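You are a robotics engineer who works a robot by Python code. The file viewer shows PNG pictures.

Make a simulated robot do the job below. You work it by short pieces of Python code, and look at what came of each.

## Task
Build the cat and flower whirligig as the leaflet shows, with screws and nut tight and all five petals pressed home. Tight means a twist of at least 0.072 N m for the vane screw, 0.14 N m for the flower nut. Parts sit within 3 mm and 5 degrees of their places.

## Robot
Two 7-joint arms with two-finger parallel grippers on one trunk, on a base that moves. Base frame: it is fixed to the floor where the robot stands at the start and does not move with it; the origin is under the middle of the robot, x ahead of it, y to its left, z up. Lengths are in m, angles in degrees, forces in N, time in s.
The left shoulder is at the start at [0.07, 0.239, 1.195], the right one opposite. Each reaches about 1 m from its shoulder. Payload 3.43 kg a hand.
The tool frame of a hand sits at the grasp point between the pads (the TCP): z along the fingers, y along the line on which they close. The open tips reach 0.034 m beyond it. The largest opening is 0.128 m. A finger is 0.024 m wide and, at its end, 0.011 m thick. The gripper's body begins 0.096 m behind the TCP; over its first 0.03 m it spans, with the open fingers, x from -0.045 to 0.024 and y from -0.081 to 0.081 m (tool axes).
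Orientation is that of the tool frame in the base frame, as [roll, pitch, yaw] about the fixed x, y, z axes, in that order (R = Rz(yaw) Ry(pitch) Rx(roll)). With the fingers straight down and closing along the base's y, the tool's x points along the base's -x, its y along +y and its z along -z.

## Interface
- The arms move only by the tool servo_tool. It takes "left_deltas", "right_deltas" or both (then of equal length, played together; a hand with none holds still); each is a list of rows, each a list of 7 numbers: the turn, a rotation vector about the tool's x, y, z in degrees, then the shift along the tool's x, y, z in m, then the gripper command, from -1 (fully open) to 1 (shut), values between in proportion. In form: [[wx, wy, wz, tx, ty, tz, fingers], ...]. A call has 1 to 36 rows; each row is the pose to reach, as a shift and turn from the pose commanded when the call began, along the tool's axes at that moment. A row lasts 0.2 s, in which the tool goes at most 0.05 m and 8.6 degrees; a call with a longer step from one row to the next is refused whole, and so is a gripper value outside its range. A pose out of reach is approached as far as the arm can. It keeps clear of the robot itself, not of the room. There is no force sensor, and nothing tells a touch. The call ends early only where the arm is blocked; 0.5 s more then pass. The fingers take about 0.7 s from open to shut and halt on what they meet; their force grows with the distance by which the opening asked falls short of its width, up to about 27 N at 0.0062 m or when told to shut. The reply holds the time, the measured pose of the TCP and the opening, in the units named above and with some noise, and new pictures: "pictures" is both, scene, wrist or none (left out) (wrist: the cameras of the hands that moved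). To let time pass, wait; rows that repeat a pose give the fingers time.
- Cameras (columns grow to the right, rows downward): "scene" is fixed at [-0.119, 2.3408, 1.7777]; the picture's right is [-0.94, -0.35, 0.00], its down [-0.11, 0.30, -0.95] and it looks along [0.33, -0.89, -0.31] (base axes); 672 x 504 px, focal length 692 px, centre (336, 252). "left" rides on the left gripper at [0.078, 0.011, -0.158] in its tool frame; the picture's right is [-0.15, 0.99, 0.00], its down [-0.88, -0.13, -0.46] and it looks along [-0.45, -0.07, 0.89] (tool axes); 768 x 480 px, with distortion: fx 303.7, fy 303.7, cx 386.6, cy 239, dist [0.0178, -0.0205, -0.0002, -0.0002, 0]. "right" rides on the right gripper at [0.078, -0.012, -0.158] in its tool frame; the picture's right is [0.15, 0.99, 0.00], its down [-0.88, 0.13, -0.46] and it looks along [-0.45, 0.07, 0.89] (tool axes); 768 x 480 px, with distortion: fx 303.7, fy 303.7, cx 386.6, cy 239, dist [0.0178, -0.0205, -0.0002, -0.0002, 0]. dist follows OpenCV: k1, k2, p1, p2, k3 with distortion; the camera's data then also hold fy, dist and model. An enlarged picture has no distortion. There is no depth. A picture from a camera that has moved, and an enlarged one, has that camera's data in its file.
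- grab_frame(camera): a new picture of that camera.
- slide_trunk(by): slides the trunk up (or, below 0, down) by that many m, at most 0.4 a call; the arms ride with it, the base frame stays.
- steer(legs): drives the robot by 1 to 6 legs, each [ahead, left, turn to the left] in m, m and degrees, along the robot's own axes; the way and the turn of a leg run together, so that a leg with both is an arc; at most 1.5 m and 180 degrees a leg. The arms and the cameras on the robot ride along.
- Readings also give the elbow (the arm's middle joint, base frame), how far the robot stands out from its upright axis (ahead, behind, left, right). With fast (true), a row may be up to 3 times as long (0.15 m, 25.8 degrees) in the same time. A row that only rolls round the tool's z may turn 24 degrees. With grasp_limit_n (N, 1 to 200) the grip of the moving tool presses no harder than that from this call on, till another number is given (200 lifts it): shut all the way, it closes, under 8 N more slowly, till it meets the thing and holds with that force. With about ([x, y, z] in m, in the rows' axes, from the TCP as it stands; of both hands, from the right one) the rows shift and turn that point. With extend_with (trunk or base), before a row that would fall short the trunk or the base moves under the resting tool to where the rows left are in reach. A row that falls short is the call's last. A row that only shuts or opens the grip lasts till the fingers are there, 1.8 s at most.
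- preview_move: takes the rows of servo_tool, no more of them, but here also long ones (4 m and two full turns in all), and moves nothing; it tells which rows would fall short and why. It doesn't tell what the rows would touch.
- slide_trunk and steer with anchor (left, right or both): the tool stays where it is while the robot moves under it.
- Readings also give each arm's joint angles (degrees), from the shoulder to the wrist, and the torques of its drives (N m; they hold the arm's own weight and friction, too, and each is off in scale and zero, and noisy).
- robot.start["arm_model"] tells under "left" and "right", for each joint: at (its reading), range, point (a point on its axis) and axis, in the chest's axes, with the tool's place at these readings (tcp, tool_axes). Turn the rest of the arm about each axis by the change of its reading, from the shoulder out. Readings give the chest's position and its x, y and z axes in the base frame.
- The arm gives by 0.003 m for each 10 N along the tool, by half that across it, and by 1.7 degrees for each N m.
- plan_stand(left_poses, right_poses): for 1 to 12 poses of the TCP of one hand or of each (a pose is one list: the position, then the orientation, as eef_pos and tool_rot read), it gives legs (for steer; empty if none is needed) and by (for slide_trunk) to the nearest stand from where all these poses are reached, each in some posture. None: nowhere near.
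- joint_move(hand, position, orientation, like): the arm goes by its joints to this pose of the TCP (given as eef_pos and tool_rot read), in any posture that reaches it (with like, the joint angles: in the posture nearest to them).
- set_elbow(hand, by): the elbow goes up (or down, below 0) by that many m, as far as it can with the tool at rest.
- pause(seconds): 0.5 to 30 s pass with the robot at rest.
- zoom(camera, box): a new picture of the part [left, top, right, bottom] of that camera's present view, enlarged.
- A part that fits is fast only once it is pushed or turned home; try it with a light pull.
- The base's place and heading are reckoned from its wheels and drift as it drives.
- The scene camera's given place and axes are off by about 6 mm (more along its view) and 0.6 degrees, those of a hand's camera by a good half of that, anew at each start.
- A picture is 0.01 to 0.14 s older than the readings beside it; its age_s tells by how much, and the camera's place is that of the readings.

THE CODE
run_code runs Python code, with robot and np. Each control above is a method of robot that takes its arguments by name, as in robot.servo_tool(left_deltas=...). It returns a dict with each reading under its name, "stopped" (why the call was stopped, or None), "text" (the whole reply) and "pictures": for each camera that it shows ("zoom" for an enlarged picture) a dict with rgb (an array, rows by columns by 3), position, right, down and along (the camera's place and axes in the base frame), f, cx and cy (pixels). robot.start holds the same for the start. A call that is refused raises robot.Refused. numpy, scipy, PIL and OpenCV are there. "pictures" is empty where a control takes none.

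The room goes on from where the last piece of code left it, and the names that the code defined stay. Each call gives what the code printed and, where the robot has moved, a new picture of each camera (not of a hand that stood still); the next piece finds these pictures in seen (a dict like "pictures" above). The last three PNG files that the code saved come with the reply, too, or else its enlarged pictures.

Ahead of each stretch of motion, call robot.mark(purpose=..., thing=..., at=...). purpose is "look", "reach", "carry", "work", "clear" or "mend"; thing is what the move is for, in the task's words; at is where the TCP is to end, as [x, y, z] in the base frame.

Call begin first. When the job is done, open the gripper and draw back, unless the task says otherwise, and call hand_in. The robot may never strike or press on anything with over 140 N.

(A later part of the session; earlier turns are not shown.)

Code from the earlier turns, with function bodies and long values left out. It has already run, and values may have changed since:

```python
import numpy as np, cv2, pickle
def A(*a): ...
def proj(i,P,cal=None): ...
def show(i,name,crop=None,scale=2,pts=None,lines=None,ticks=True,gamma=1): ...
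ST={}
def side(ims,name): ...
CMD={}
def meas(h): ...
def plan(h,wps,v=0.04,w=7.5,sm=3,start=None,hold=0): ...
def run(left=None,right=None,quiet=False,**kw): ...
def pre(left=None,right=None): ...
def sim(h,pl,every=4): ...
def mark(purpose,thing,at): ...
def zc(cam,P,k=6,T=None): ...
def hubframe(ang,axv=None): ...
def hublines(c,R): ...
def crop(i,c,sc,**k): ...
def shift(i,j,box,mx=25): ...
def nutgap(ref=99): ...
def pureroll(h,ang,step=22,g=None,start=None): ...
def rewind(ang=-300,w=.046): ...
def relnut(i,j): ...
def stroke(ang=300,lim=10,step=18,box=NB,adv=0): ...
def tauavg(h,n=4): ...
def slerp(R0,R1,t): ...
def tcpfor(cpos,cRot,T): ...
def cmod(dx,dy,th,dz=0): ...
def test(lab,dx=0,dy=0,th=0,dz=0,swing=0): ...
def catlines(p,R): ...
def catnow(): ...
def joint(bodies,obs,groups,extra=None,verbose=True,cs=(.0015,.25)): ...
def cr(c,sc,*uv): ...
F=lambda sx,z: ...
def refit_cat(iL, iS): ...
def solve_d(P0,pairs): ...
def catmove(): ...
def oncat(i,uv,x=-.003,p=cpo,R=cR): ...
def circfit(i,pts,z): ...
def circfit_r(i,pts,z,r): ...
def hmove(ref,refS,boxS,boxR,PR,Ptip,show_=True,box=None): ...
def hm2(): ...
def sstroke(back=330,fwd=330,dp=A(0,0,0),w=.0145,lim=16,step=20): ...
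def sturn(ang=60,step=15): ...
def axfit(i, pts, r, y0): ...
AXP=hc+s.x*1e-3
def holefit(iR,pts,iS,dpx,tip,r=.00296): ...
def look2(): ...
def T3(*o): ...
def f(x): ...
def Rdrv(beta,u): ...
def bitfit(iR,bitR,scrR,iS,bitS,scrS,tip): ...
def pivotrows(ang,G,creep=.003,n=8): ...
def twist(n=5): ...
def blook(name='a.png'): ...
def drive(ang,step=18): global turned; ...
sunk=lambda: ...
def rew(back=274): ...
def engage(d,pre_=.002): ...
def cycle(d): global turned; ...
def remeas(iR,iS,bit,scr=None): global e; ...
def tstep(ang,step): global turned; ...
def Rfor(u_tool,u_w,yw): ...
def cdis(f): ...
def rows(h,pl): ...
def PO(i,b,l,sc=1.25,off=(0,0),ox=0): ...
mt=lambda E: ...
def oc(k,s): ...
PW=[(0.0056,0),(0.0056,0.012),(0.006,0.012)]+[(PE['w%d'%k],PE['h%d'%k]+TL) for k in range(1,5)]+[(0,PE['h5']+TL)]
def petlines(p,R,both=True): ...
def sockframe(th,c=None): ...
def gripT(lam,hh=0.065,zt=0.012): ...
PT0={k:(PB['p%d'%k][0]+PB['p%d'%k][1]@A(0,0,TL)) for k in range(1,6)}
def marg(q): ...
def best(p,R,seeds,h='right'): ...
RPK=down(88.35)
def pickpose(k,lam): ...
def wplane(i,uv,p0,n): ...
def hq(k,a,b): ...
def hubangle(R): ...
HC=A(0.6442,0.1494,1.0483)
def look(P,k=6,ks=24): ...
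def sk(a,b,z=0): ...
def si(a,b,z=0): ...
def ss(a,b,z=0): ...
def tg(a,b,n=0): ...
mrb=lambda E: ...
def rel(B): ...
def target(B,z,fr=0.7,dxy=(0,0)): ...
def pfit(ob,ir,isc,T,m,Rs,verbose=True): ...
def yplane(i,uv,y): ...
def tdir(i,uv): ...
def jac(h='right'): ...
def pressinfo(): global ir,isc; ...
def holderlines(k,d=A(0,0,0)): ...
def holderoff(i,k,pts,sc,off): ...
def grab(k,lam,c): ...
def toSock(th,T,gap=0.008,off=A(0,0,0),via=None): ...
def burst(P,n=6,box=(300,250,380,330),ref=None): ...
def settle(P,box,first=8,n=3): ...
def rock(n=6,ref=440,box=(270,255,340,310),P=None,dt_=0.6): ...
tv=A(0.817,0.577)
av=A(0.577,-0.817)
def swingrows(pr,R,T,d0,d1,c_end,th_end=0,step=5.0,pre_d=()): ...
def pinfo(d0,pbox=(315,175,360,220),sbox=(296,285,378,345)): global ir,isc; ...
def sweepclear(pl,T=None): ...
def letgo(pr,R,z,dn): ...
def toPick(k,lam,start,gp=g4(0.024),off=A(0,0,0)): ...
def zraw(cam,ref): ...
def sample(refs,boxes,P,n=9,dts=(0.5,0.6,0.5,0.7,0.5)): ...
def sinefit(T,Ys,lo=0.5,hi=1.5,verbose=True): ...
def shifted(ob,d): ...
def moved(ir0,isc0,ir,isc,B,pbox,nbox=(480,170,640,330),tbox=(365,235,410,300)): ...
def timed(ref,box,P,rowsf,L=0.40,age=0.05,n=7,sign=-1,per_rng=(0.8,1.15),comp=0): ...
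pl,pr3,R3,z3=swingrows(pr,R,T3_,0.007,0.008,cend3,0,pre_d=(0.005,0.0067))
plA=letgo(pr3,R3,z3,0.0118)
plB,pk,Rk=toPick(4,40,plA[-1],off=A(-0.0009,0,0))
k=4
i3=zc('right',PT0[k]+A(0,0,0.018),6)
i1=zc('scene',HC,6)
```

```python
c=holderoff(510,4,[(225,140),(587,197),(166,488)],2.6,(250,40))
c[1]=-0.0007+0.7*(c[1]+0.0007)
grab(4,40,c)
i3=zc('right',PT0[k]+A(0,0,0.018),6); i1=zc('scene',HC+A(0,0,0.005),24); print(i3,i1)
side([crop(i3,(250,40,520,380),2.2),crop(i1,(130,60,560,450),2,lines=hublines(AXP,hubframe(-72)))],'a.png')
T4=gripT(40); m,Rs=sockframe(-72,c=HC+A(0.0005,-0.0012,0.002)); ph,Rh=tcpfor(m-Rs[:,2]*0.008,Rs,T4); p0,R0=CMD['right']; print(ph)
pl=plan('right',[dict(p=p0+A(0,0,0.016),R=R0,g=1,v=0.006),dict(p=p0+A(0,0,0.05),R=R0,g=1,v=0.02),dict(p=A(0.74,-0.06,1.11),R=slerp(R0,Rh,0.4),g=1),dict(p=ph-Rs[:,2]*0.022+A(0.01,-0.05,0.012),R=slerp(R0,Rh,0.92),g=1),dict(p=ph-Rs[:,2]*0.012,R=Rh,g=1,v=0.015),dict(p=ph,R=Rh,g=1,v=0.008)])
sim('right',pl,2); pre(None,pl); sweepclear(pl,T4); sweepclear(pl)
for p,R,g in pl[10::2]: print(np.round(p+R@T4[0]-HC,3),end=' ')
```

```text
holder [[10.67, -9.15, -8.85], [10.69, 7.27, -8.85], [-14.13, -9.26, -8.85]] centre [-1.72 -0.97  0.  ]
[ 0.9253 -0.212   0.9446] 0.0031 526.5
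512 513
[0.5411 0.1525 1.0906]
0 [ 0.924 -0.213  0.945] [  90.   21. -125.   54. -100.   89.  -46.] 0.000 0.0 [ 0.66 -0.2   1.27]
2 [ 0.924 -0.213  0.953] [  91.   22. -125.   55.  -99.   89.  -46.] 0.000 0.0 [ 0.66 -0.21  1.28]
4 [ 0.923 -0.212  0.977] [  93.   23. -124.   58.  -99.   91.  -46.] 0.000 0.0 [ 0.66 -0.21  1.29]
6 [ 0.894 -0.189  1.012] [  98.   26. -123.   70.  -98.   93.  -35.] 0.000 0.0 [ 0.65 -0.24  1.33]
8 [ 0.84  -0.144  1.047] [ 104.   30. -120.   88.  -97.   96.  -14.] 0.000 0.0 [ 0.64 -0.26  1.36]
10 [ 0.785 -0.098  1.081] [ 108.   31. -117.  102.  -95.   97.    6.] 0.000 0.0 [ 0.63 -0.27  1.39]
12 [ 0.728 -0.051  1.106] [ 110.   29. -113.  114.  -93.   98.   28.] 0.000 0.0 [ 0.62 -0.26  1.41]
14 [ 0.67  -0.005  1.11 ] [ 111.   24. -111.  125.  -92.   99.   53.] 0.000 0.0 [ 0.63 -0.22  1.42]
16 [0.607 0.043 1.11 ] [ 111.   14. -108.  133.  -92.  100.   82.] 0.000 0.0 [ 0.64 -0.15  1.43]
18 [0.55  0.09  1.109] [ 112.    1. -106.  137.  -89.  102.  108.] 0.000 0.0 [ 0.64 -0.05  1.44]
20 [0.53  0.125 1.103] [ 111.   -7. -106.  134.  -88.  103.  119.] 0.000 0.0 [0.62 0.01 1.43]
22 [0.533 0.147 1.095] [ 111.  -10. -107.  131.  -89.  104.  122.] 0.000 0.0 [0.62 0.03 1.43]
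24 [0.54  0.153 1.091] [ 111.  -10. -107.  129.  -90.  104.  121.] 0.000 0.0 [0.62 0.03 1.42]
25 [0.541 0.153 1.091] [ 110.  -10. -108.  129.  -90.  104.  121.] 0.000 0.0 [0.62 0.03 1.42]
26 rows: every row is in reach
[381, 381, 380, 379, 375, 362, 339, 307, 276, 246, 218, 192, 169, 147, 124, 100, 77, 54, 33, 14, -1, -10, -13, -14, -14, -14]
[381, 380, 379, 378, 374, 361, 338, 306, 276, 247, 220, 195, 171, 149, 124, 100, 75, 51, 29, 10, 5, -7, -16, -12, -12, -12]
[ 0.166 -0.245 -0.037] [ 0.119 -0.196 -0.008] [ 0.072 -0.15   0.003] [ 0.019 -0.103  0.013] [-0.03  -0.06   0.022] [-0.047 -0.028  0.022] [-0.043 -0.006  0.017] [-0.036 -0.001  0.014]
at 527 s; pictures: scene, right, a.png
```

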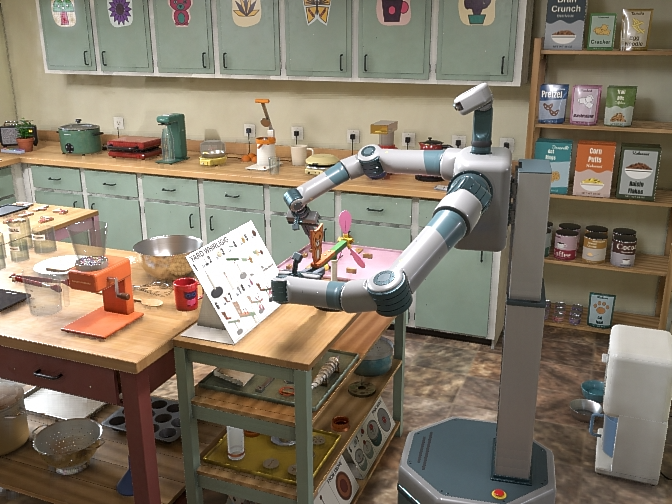

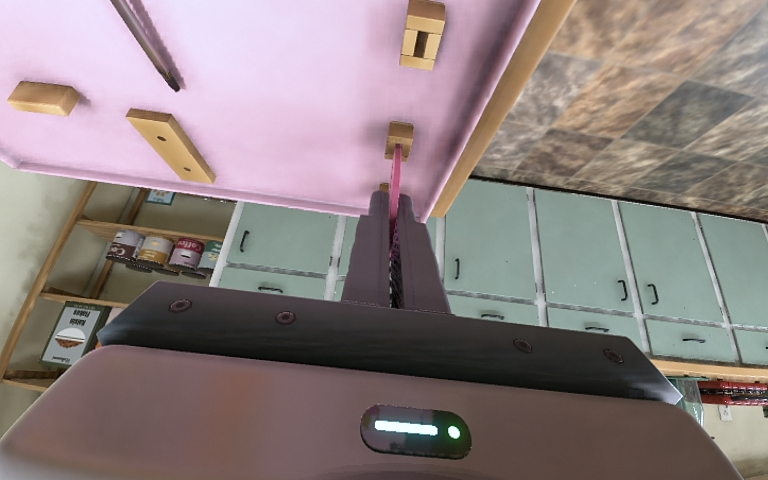

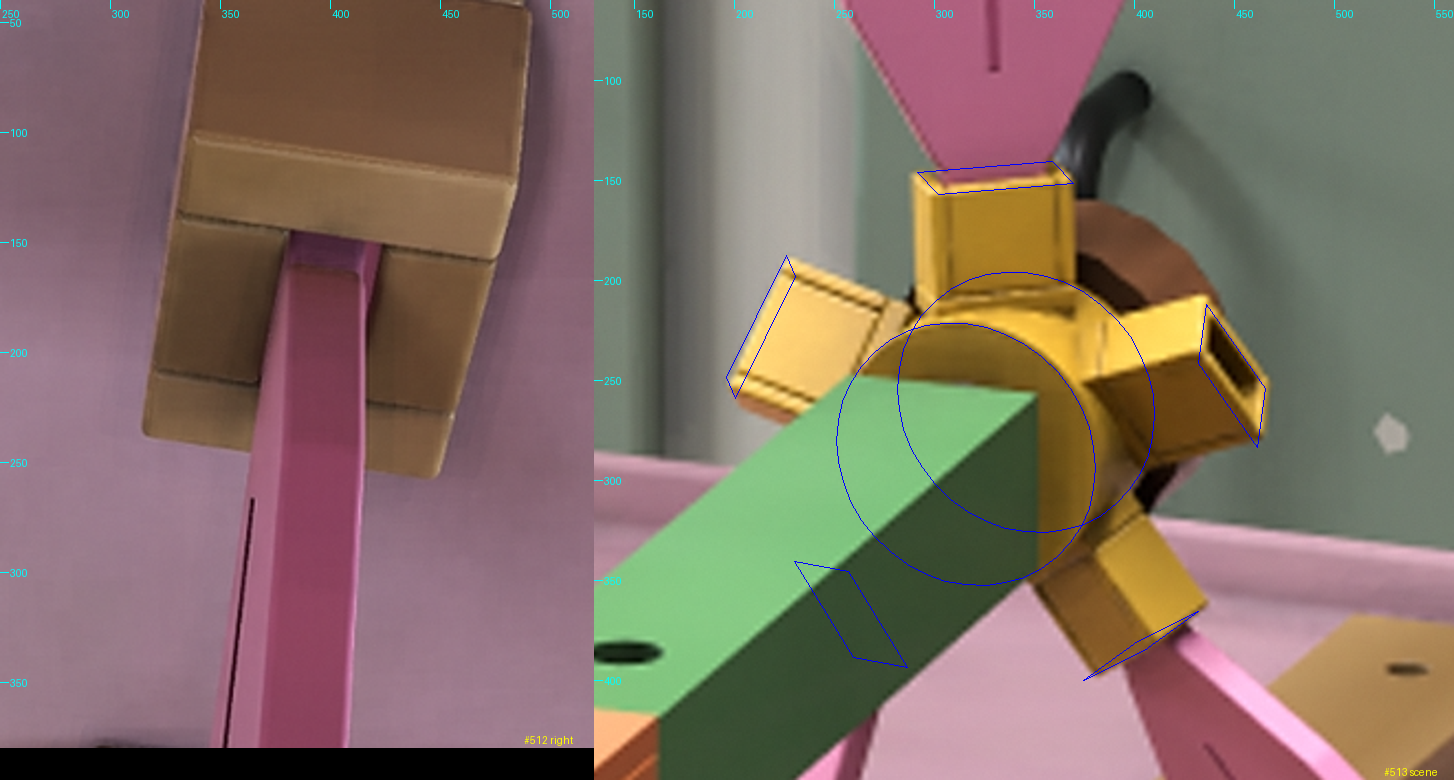

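```python
def bodyclear(pl,pts):
    out=[]
    for p,R,g in pl:
        q=(pts-p)@R
        def bx(lo,hi): return np.linalg.norm(np.maximum(np.maximum(np.array(lo)-q,q-np.array(hi)),0),axis=1).min()
        out.append(int(1000*min(bx((-0.05,-0.09,-0.2),(0.035,0.09,-0.094)),bx((0.04,-0.04,-0.2),(0.11,0.02,-0.135)),bx((-0.012,-0.02,-0.096),(0.012,0.02,0.034)))))
    print(out)
def flowerpts(ths):
    P=[]
    for th in ths:
        m_,Rs_=sockframe(th); P+=[m_+Rs_@A(a*w,0,0.011-h) for w,h in PW for a in(-1,0,1)]
    return np.array(P)
catp=np.array([A(0.645,y,z) for y in(0.373,0.42,0.465) for z in(1.07,1.12,1.177)]+[A(0.645,y,1.06) for y in(0.17,0.22,0.27,0.32)])
m,Rs=sockframe(-71,c=HC+A(0.0005,-0.0012,0.002)); ph,Rh=tcpfor(m-Rs[:,2]*0.008,Rs,T4)
pl=plan('right',[dict(p=p0+A(0,0,0.016)+R0[:,1]*0.0006,R=R0,g=1,v=0.006),dict(p=p0+A(0,0,0.05),R=R0,g=1,v=0.02),dict(p=A(0.74,-0.06,1.11),R=slerp(R0,Rh,0.4),g=1),dict(p=ph-Rs[:,2]*0.022+A(0.01,-0.05,0.012),R=slerp(R0,Rh,0.92),g=1),dict(p=ph-Rs[:,2]*0.012,R=Rh,g=1,v=0.015),dict(p=ph,R=Rh,g=1,v=0.008)])
bodyclear(pl,flowerpts((-4,0,4,144,216))); bodyclear(pl,catp); pre(None,pl)
```

```text
[228, 229, 230, 233, 236, 232, 223, 205, 172, 139, 112, 91, 70, 49, 34, 36, 53, 66, 72, 74, 72, 68, 65, 61, 57, 56]
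[297, 297, 298, 298, 296, 286, 269, 244, 222, 202, 182, 162, 141, 122, 110, 111, 119, 109, 104, 103, 99, 93, 88, 83, 79, 78]
26 rows: every row is in reach
at 527 s; pictures: scene
```

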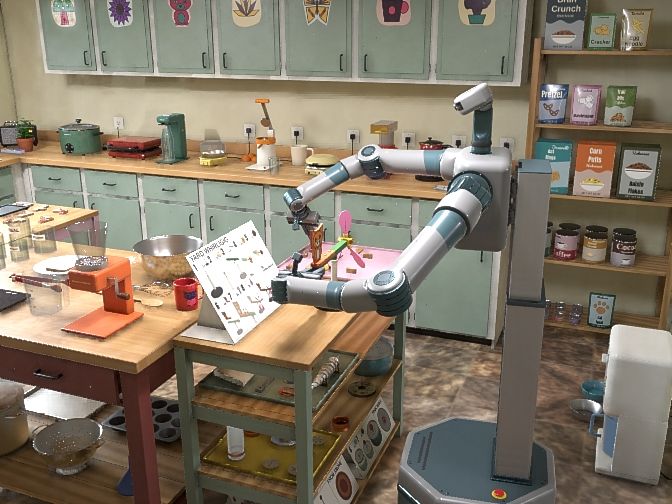

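```python
pl=plan('right',[dict(p=p0+A(0,0,0.016)+R0[:,1]*0.0006,R=R0,g=1,v=0.006),dict(p=p0+A(0,0,0.05),R=R0,g=1,v=0.02),dict(p=A(0.72,-0.075,1.115),R=slerp(R0,Rh,0.42),g=1),dict(p=ph-Rs[:,2]*0.022+A(0.01,-0.055,0.012),R=slerp(R0,Rh,0.92),g=1),dict(p=ph-Rs[:,2]*0.012,R=Rh,g=1,v=0.015),dict(p=ph,R=Rh,g=1,v=0.008)])
bodyclear(pl,flowerpts((-4,0,4,144,216))); pre(None,pl)
mark('carry','fourth petal',ph+Rs[:,2]*0.014)
run(None,pl,quiet=True); print(meas('right')[0],ST['right_finger_gap'],ST['right_joint angles'],ST['chest position'])
PZ=m-Rs[:,2]*0.004
ir,isc=look(PZ); print(ir,isc)
side([crop(ir,(180,0,600,480),2),crop(isc,(130,20,560,500),2)],'a.png')
side([crop(ir,(310,70,470,310),4.5),crop(isc,(265,150,465,330),5)],'b.png')
```

```text
[228, 229, 230, 233, 235, 234, 224, 210, 181, 151, 127, 108, 90, 68, 44, 38, 51, 72, 75, 77, 76, 71, 68, 64, 60, 57, 56]
27 rows: every row is in reach
[0.5412 0.152  1.0919] 0.0031 [114.3, -10.6, -108.8, 129.8, -88.9, 99.0, 120.3] [0.146, 0.1152, 1.2861]
514 515
at 533 s; pictures: scene, right, a.png, b.png
```

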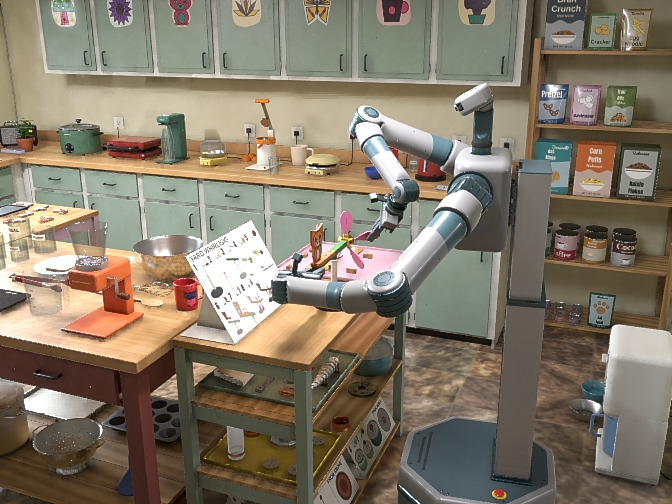

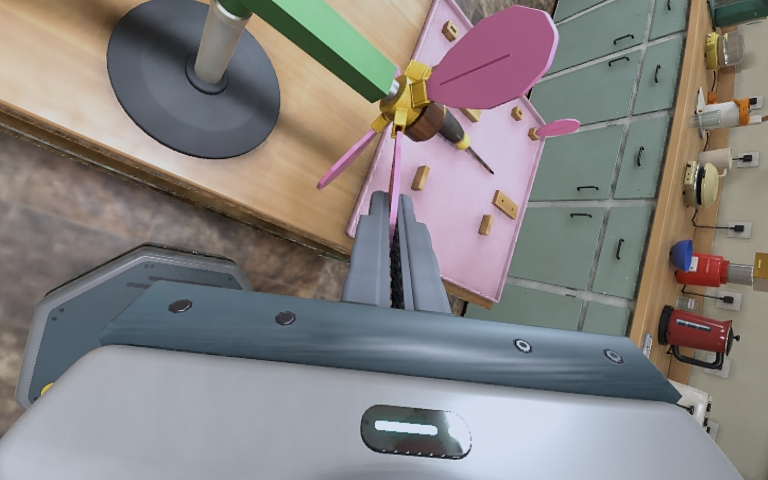

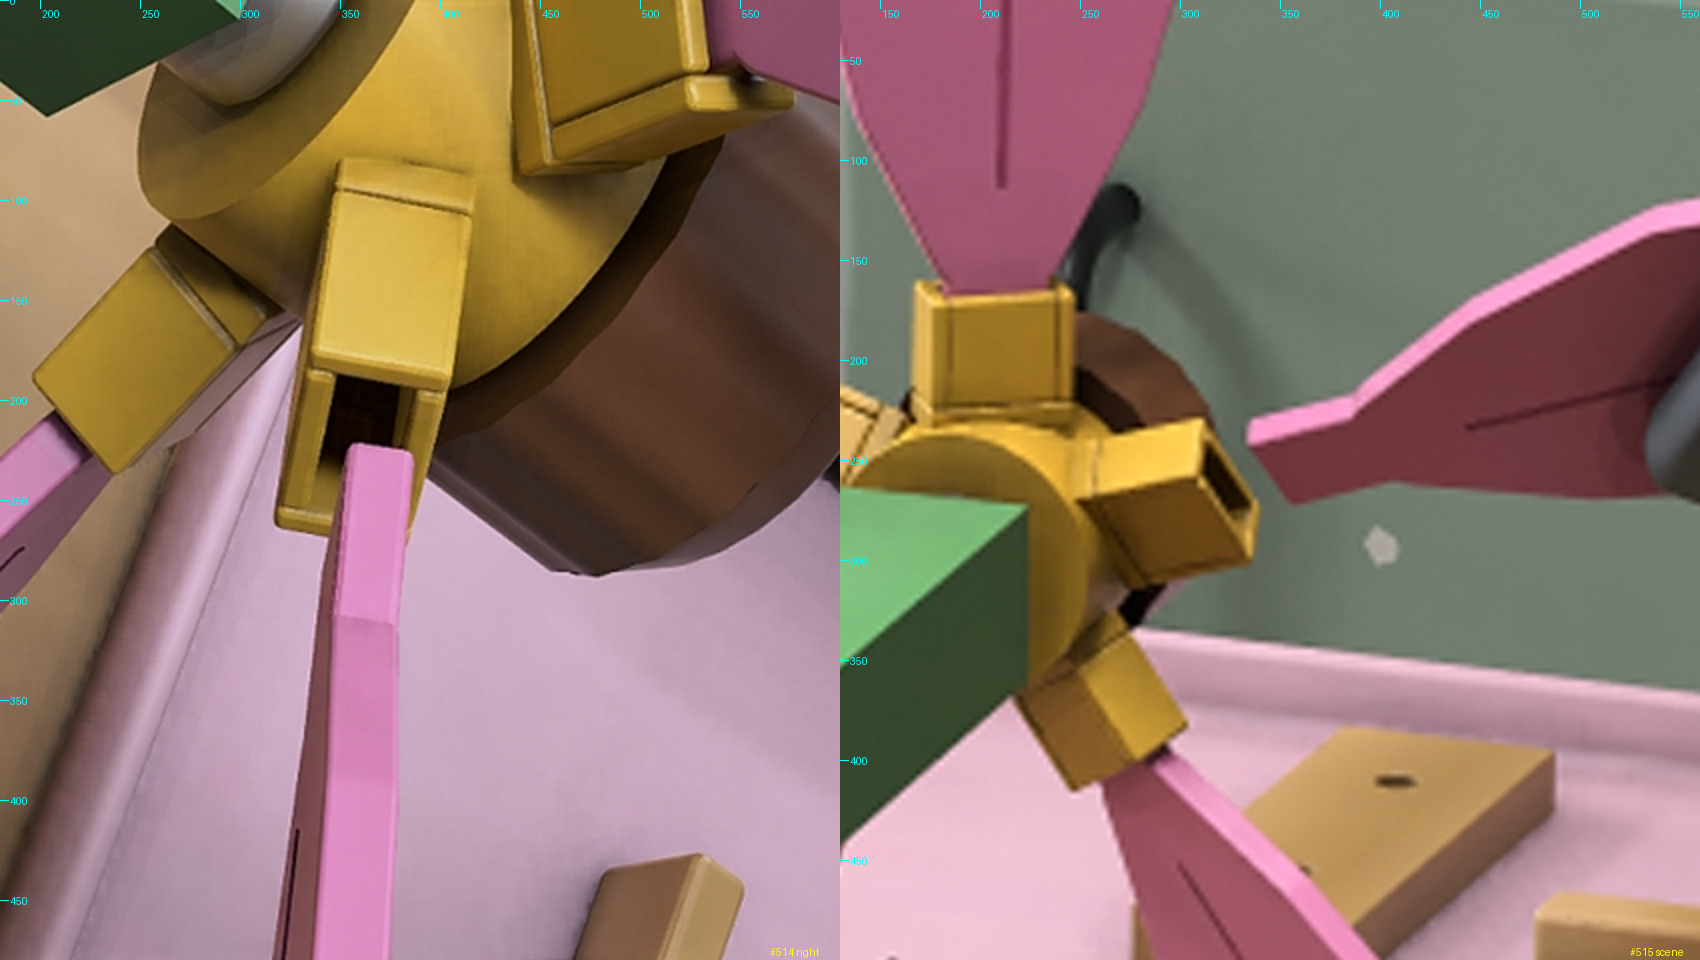

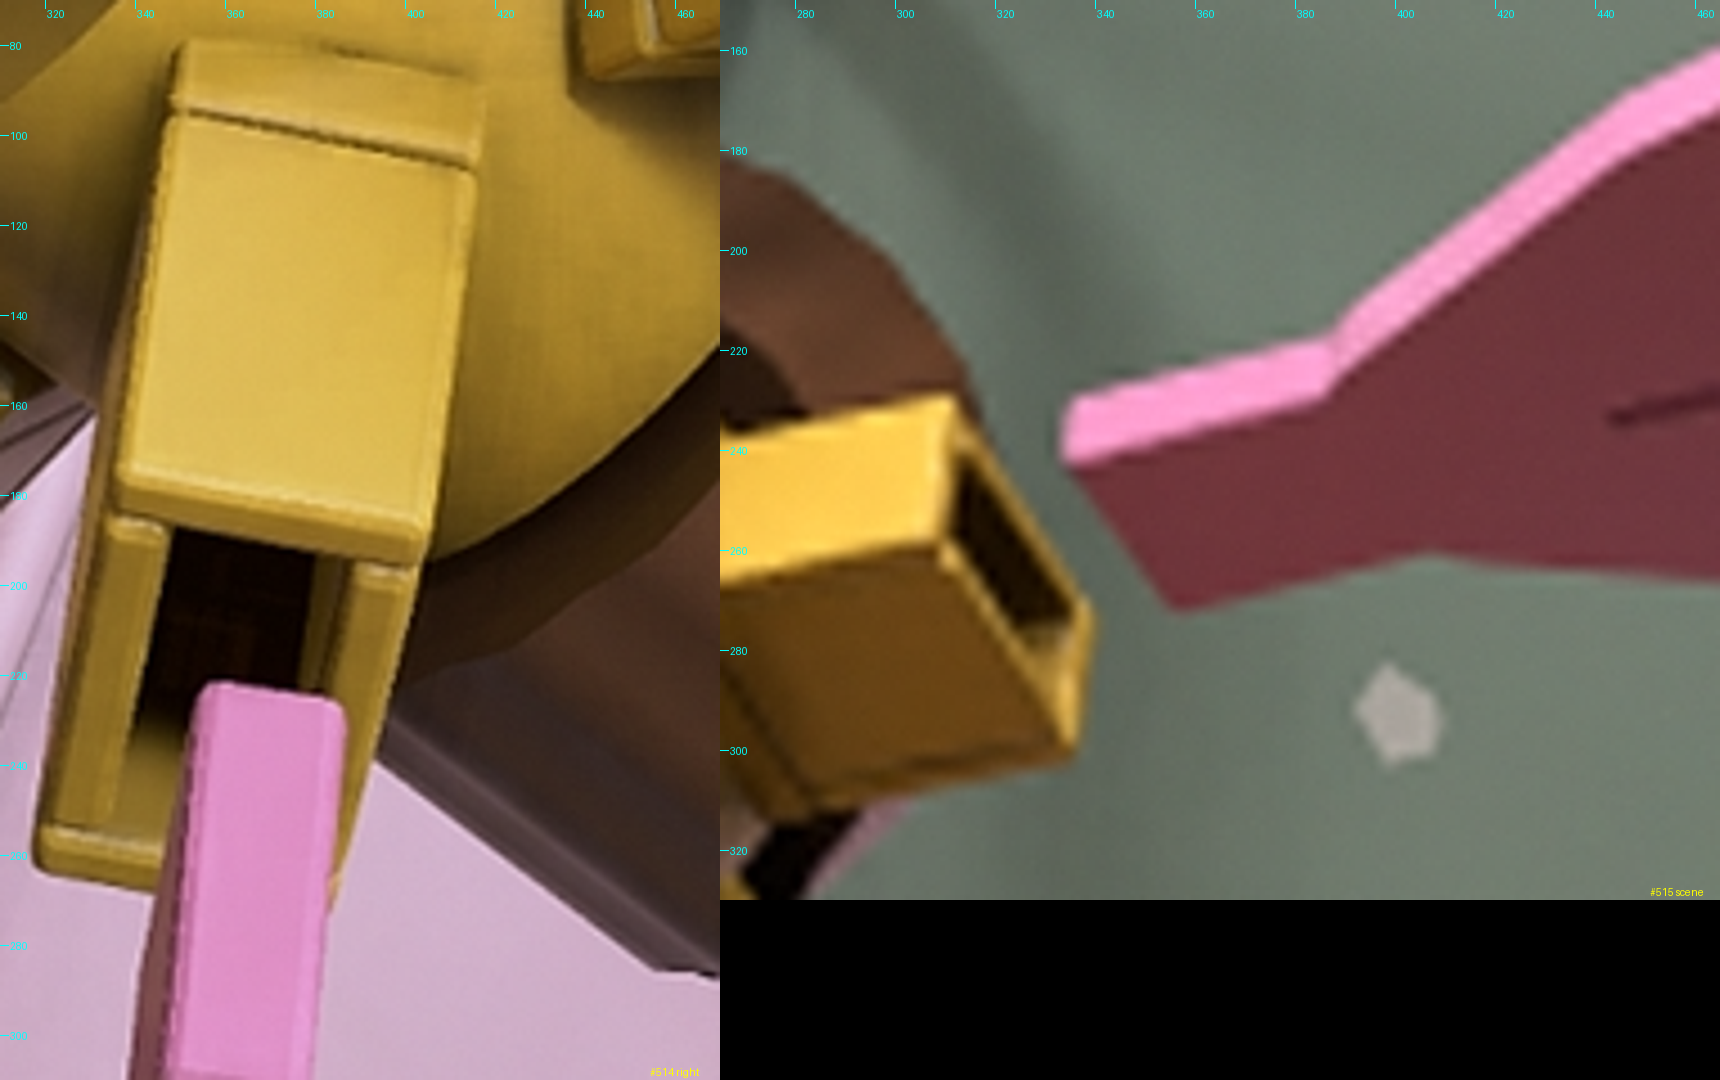

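```python
Ts,I=sample((514,515),None,PZ,8,dts=(0.5,0.6,0.5,0.5,0.7))
shR=np.array([shift(514,i[0],(328,165,410,205),mx=22)[0]-shift(514,i[0],(350,225,392,320),mx=22)[0] for i in I]); shS=np.array([shift(515,i[1],(285,235,330,295),mx=15)[0] for i in I])
print(np.round(np.c_[Ts,shR,shS],2))
e,per,C=sinefit(Ts,np.c_[shR,shS],0.8,1.6)
ob=shifted(PO(514,'s',[(118,472,sk(1,-1)),(436,528,sk(1,1)),(29,868,sk(-1,-1)),(172,522,si(1,-1)),(357,556,si(1,1)),(110,832,si(-1,-1)),(108,508,ss(1,-1)),(424,568,ss(1,1)),(38,822,ss(-1,-1))],4.5,(310,70)),C[0,:2])
ob+=PO(514,'p',[(200,678,tg(1,-1)),(349,700,tg(1,1)),(165,1060,tg(1,-1,1)),(311,1080,tg(1,1,1))],4.5,(310,70))
ob+=PO(515,'p',[(1060,464,tg(1,-1)),(1175,616,tg(-1,-1)),(1070,396,tg(1,1)),(1326,402,tg(1,-1,1)),(1428,553,tg(-1,-1,1)),(1334,338,tg(1,1,1)),(1608,420,mrb)],5,(265,150),720)
ob+=shifted(PO(515,'s',[(953,392,sk(1,1)),(932,542,sk(1,-1)),(1076,762,sk(-1,-1)),(1097,612,sk(-1,1)),(962,448,si(1,1)),(950,540,si(1,-1)),(1073,612,si(-1,1))],5,(265,150),720),C[0,2:])
B=pfit(ob,514,515,T4,m,Rs)
d,a=rel(B); print('tangential',d[:2]@tv*1e3,'axial',d[:2]@av*1e3)
```

```text
[[533.    11.26 -23.91  -1.76  -5.89]
 [533.7    0.21  -0.06   0.07   0.25]
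 [534.2   10.91 -23.02  -1.8   -6.22]
 [534.7    0.5   -0.42  -0.04  -0.35]
 [535.4    7.25 -14.84  -0.48  -1.96]
 [536.3   11.02 -23.05  -1.81  -6.32]
 [537.     1.62  -1.46  -0.96  -3.63]
 [537.8    0.55  -0.5   -0.04  -0.34]]
period 1.058 err 1.64 centre [  5.41 -10.91  -0.83  -2.99] amp [ 5.67 12.3   1.05  3.48] peak at [-0.465  0.069 -0.022 -0.02 ]
period 1.528 err 19.32 centre [  5.4  -10.84  -0.85  -3.06] amp [ 5.58 12.05  1.04  3.49] peak at [-0.42   0.349  0.338  0.334]
period 0.822 err 22.43 centre [  7.38 -15.27  -1.2   -4.21] amp [ 5.38 11.99  0.81  2.69] peak at [ 0.361 -0.05  -0.033 -0.033]
p [0.6106 0.148  1.0621] d mm [ 0.72 -0.13 -0.2 ] deg [ 0.13 -0.07  0.59]
s [0.6165 0.1478 1.0591] d mm [-0.98 -0.4  -0.54] deg [ 0.57 -2.18 -0.02]
  cam R [-0.47 -0.09 -0.37  0.19 -0.59  0.17]
  cam S [ 0.33 -0.21 -0.05 -0.11  0.41  0.16]
  extra {'W': 0.01572, 'Tk': 0.00839, 'w': 0.01226, 't': 0.00485, 'd': 0.01215, 'tw': 0.01087, 'tt': 0.00378, 'tl': 0.01224, 'mr': 0.02332}
  res px [-0.8 -1.4 -0.  -0.4  0.6 -0.3  0.1  0.7 -0.1  0.9 -1.2  1.1 -0.7  1.  -0.   1.   0.5  0.7  1.  -1.6  0.3 -1.4 -0.2 -0.4  0.5  0.2  2.6  0.8  1.1
  0.2  1.8  1.1  0.   0.4  1.   0.1 -0.4 -0.1  0.2  0.6 -1.5 -0.2 -1.2 -0.7 -0.7 -0.8 -1.  -0.3 -0.9 -0.4 -0.8 -1.7 -0.3  1.1]
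  rel sd [0.1  0.15 0.13 0.62 0.55 0.62]
tang in socket frame mm [ 1.09  0.4  -6.46] deg [ 1.58 -1.47 -0.59]
tang in socket frame mm [ 1.09  0.4  -6.46] deg [ 1.58 -1.47 -0.59]
tangential 1.1213129865464915 axial 0.3017134652942906
at 538 s; pictures: scene, 1419_zoom.png, 1422_zoom.png, 1424_zoom.png
```

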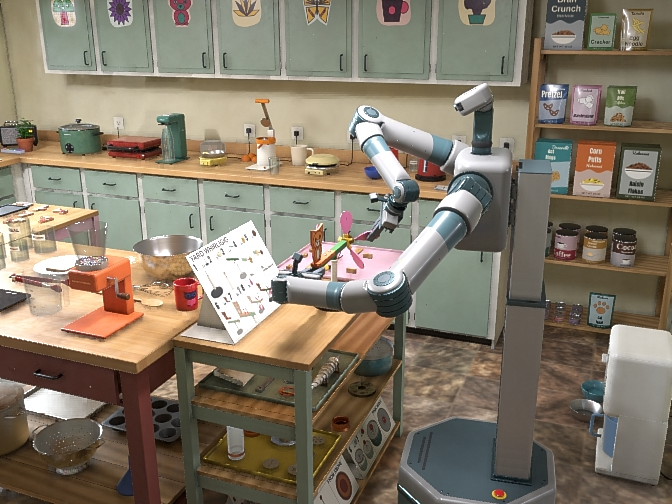

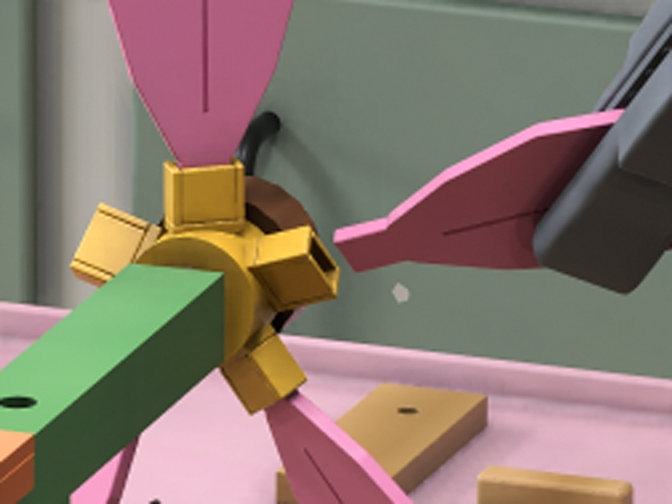

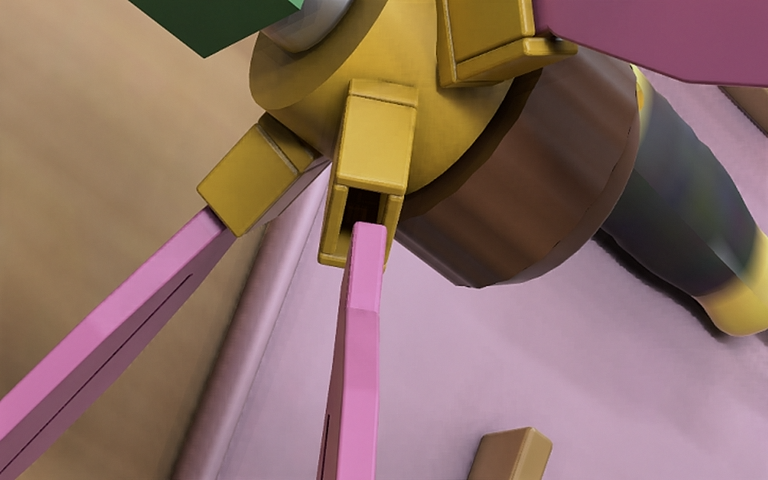

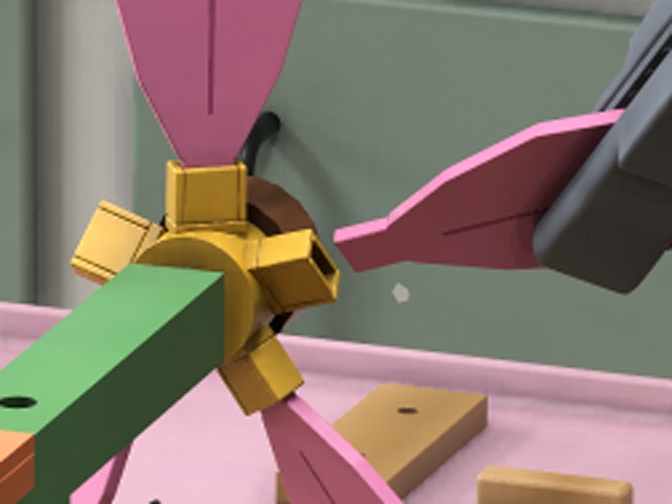

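```python
for i in I: print(shift(514,i[0],(328,165,410,205),mx=22),shift(514,i[0],(470,190,620,300),mx=22),shift(514,i[0],(350,215,392,240),mx=22))
shR=np.array([shift(514,i[0],(328,165,410,205),mx=22)[0]-shift(514,i[0],(470,190,620,300),mx=22)[0] for i in I])
e,per,C=sinefit(Ts,np.c_[shR,shS],0.8,1.6)
ob=shifted(PO(514,'s',[(118,472,sk(1,-1)),(436,528,sk(1,1)),(29,868,sk(-1,-1)),(172,522,si(1,-1)),(357,556,si(1,1)),(110,832,si(-1,-1)),(108,508,ss(1,-1)),(424,568,ss(1,1)),(38,822,ss(-1,-1))],4.5,(310,70)),C[0,:2])
ob+=PO(514,'p',[(200,678,tg(1,-1)),(349,700,tg(1,1)),(165,1060,tg(1,-1,1)),(311,1080,tg(1,1,1))],4.5,(310,70))
ob+=PO(515,'p',[(1060,464,tg(1,-1)),(1175,616,tg(-1,-1)),(1070,396,tg(1,1)),(1326,402,tg(1,-1,1)),(1428,553,tg(-1,-1,1)),(1334,338,tg(1,1,1)),(1608,420,mrb)],5,(265,150),720)
ob+=shifted(PO(515,'s',[(953,392,sk(1,1)),(932,542,sk(1,-1)),(1076,762,sk(-1,-1)),(1097,612,sk(-1,1)),(962,448,si(1,1)),(950,540,si(1,-1)),(1073,612,si(-1,1))],5,(265,150),720),C[0,2:])
B=pfit(ob,514,515,T4,m,Rs)
d,a=rel(B); print('tangential',d[:2]@tv*1e3,'axial',d[:2]@av*1e3)
tw_=B['s'][1]@A(0.817,0.577,0)*1e-3; print('px per mm tangential',proj(514,m+tw_)-proj(514,m),proj(515,m+tw_)-proj(515,m))
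```

```text
(array([ 9.8233, -7.4854]), 0.98) (array([ 0.4337, -0.028 ]), 1.0) (array([ 0.1409, -0.0143]), 0.96)
(array([0.2686, 0.2015]), 1.0) (array([0.4453, 0.0371]), 1.0) (array([0.034 , 0.0119]), 1.0)
(array([ 9.5935, -7.3008]), 0.98) (array([0.171 , 0.1641]), 1.0) (array([ 0.1183, -0.0347]), 0.96)
(array([ 0.5772, -0.0388]), 1.0) (array([0.2117, 0.1532]), 1.0) (array([0.0671, 0.0217]), 1.0)
(array([ 6.5142, -4.7538]), 0.98) (array([0.1459, 0.1323]), 1.0) (array([0.0502, 0.0009]), 0.98)
(array([ 9.6908, -7.4232]), 0.98) (array([0.1683, 0.1483]), 1.0) (array([ 0.1446, -0.0046]), 0.96)
(array([ 1.7767, -1.0043]), 1.0) (array([0.4901, 0.0799]), 1.0) (array([0.1189, 0.0247]), 0.99)
(array([ 0.6445, -0.0848]), 1.0) (array([0.4648, 0.0691]), 1.0) (array([0.0771, 0.0276]), 1.0)
period 1.054 err 1.43 centre [ 4.57 -3.59 -0.83 -2.99] amp [4.96 3.95 1.05 3.48] peak at [-0.467  0.056 -0.032 -0.029]
period 1.528 err 19.30 centre [ 4.53 -3.57 -0.85 -3.06] amp [4.87 3.89 1.04 3.49] peak at [-0.423  0.342  0.338  0.334]
period 0.820 err 22.38 centre [ 6.27 -4.95 -1.19 -4.19] amp [4.81 3.79 0.82 2.72] peak at [ 0.353 -0.056 -0.042 -0.042]
p [0.6118 0.1478 1.0616] d mm [ 1.85 -0.33 -0.63] deg [-0.08  0.13  0.36]
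s [0.6173 0.1472 1.0584] d mm [-0.15 -1.   -1.27] deg [ 0.59 -1.82  0.11]
  cam R [ 0.99 -0.71 -0.93  0.18 -0.11  0.  ]
  cam S [-0.03 -0.04 -0.13  0.01  0.04  0.02]
  extra {'W': 0.0157, 'Tk': 0.00849, 'w': 0.01224, 't': 0.00491, 'd': 0.01215, 'tw': 0.01108, 'tt': 0.00379, 'tl': 0.01241, 'mr': 0.02358}
  res px [-0.7 -1.4  0.1 -0.9  0.8 -0.6  0.2  0.6  0.1  0.4 -1.   0.7 -0.6  1.   0.1  0.5  0.7  0.4  0.6 -0.6 -0.2 -0.5 -0.4 -0.   0.2  0.5  1.3  0.2  0.2
  0.1  0.6  0.4 -0.7 -0.1  0.7  0.1 -1.  -0.7  0.1  0.5 -0.7 -0.  -0.5 -0.2 -0.  -0.3 -0.3 -0.1 -0.1 -0.1 -0.  -1.3  0.5  1.4]
  rel sd [0.1  0.15 0.13 0.62 0.55 0.62]
tang in socket frame mm [ 1.59  0.26 -6.26] deg [ 1.15 -1.58 -0.7 ]
tang in socket frame mm [ 1.59  0.26 -6.26] deg [ 1.15 -1.58 -0.7 ]
tangential 1.4469565938285853 axial 0.7034032683066581
px per mm tangential [ 5.845 -3.829] [-1.2516 -4.3155]
at 538 s; pictures: none, as the robot has not moved
```

```python
aim=0.42*tv*1e-3
pt,Rt=target(B,-0.0012,fr=0,dxy=aim-A(0.00015,0.0001)); p_old=CMD['right'][0].copy()
pl=plan('right',[dict(p=pt,R=Rt,g=1,v=0.003,w=2)]); run(None,pl,quiet=True)
ir,isc=look(PZ); print(ir,isc)
x=moved(514,515,ir,isc,B,(365,190,465,275),nbox=(470,190,620,300),tbox=(350,215,392,240)); print('commanded',B['s'][1].T@(pt-p_old)*1e3)
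now=d*1e3+x; print('now',now,'tangential',now[:2]@tv,'axial',now[:2]@av)
side([crop(ir,(310,70,470,310),4.5),crop(isc,(265,150,465,330),5)],'b.png')
```

```text
532 533
(array([-20.5065,   5.0429]), 0.99) (array([ 6.1578, 24.4833]), 0.95) (array([-0.1755,  0.4837]), 0.94)
moved [-0.14 -0.92  4.15] res [ 3.   2.2 -1.1  1.7]
commanded [-1.3942 -0.1178  5.0628]
now [ 1.444  -0.6562 -2.113 ] tangential 0.8011025422785016 axial 1.3693378517317527
at 540 s; pictures: scene, right, b.png
```

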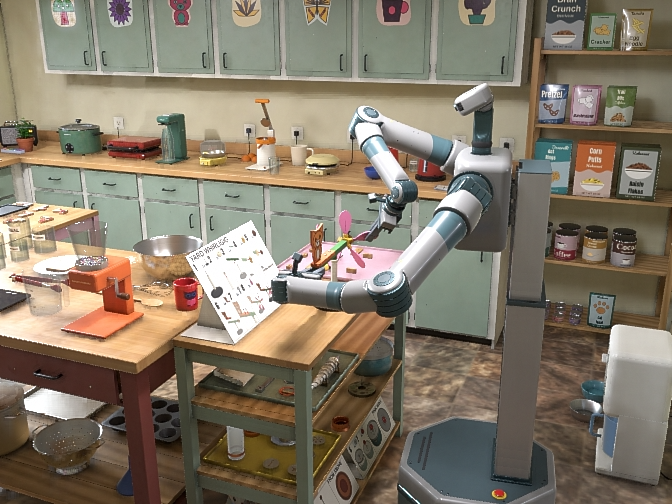

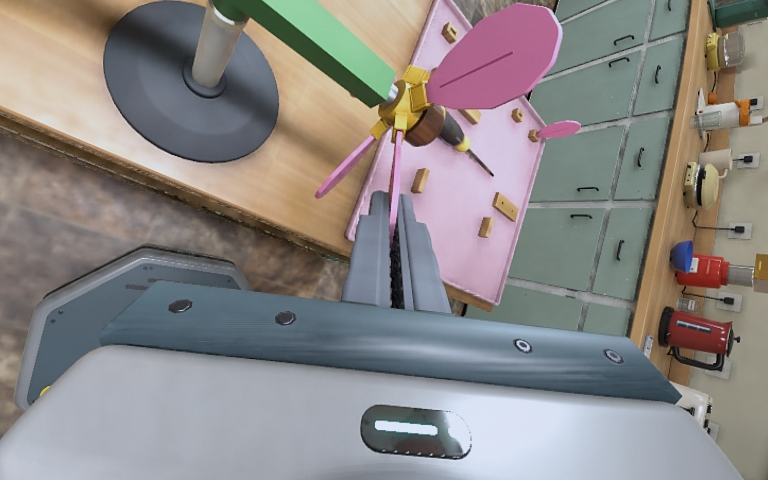

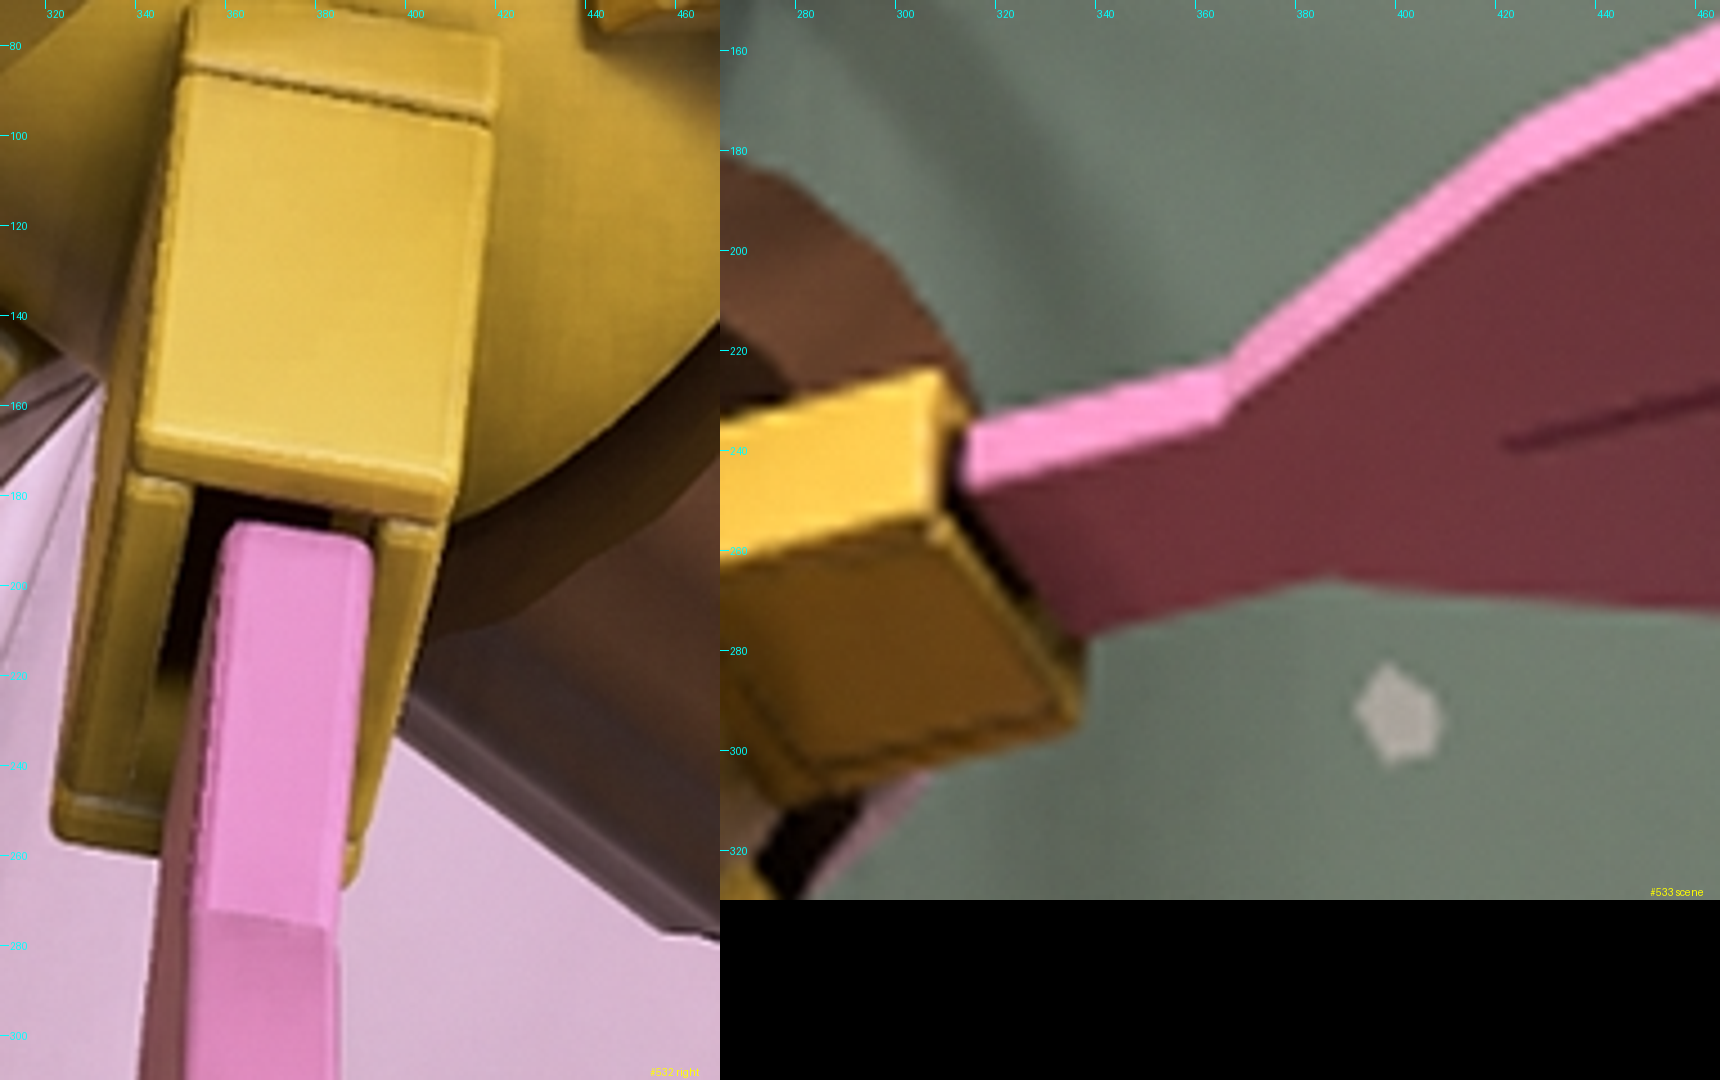

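```python
Ts,I=sample((532,533),None,PZ,7,dts=(0.5,0.6,0.5,0.5,0.7))
shR=np.array([shift(532,i[0],(334,150,418,178),mx=16)[0] for i in I]); shS=np.array([shift(533,i[1],(280,222,308,275),mx=12)[0] for i in I])
print(np.round(np.c_[Ts,shR,shS],2), [shift(532,i[0],(345,260,392,290),mx=10)[0].round(1) for i in I[:3]])
e,per,C=sinefit(Ts,np.c_[shR,shS],0.95,1.2)
ob=shifted(PO(532,'s',[(138,427,sk(1,-1)),(461,478,sk(1,1)),(47,836,sk(-1,-1)),(354,888,sk(-1,1)),(194,482,si(1,-1)),(380,513,si(1,1)),(131,800,si(-1,-1)),(129,471,ss(1,-1)),(450,526,ss(1,1)),(56,790,ss(-1,-1))],4.5,(310,70)),C[0,:2])
ob+=PO(532,'p',[(226,518,tg(1,-1)),(377,539,tg(1,1)),(191,906,tg(1,-1,1)),(339,928,tg(1,1,1))],4.5,(310,70))
dp=shift(515,533,(365,190,465,275),mx=45)[0]
ob+=shifted(PO(533,'p',[(1060,464,tg(1,-1)),(1175,616,tg(-1,-1)),(1070,396,tg(1,1)),(1326,402,tg(1,-1,1)),(1428,553,tg(-1,-1,1)),(1334,338,tg(1,1,1)),(1608,420,mrb)],5,(265,150),720),dp)
ds=shift(515,533,(280,228,308,280),mx=12)[0]; print(dp,ds)
ob+=shifted(PO(533,'s',[(953,392,sk(1,1)),(932,542,sk(1,-1)),(1076,762,sk(-1,-1)),(1097,612,sk(-1,1)),(962,448,si(1,1)),(950,540,si(1,-1)),(1073,612,si(-1,1))],5,(265,150),720),A(-0.83,-2.99).ravel())
print('centre now rel 515',ds+C[0,2:])
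B=pfit(ob,532,533,T4,m,Rs)
d,a=rel(B); print('tangential',d[:2]@tv*1e3,'axial',d[:2]@av*1e3)
side([crop(I[-1][0],(310,70,470,310),3),crop(I[-2][0],(310,70,470,310),3),crop(I[-3][0],(310,70,470,310),3),crop(I[-4][0],(310,70,470,310),3)],'b.png')
```

```text
[[540.1   -6.47   5.27   1.48   4.73]
 [540.7    2.3   -1.82  -0.45  -0.94]
 [541.2   -6.24   5.11   1.46   4.5 ]
 [541.8    2.55  -1.93  -0.59  -0.82]
 [542.5   -1.96   1.71  -0.16  -0.05]
 [543.4   -6.51   5.31   1.47   4.73]
 [544.     2.47  -1.91  -0.46  -0.95]] [array([0., 0.]), array([0.1, 0.3]), array([ 0., -0.])]
period 1.100 err 0.03 centre [-1.63  1.4   0.31  1.38] amp [5.11 4.09 1.56 4.49] peak at [-0.114  0.438  0.371  0.368]
[-20.5065   5.0429] [-1.542 -4.783]
centre now rel 515 [-1.2274 -3.407 ]
p [0.6161 0.1478 1.0604] d mm [1.73 0.29 0.75] deg [-0.09  0.16  0.37]
s [0.6166 0.1478 1.059 ] d mm [-0.82 -0.38 -0.68] deg [ 0.59 -0.85  0.15]
  cam R [ 0.65  0.07  0.27  0.2   0.13 -0.09]
  cam S [-0.14 -0.12 -0.24  0.06 -0.1  -0.01]
  extra {'W': 0.01587, 'Tk': 0.00841, 'w': 0.01226, 't': 0.00483, 'd': 0.01215, 'tw': 0.0111, 'tt': 0.0038, 'tl': 0.0125, 'mr': 0.02366}
  res px [-0.6 -1.   0.2  0.1  0.9 -0.4  0.5 -0.6  0.1  0.5  0.1  0.7 -1.2  0.3 -0.9  0.3 -0.2  0.4  0.9  0.   0.6 -0.5 -0.3 -0.2 -0.3  0.1  0.3  0.2  1.
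  0.1 -0.   0.1  0.4  0.3 -0.6 -0.1  0.8  0.2 -0.9 -0.7  0.1  0.6 -1.3 -0.1 -0.8 -0.6  0.8 -0.3  0.2  0.3 -0.4  0.1 -0.1 -1.4  0.8  1.5]
  rel sd [0.1  0.14 0.12 0.61 0.55 0.59]
tang in socket frame mm [ 0.94  0.66 -0.93] deg [ 0.57 -0.83 -0.71]
tang in socket frame mm [ 0.94  0.66 -0.93] deg [ 0.57 -0.83 -0.71]
tangential 1.1463086916794196 axial 0.0019426411851612916
at 544 s; pictures: scene, b.png
```

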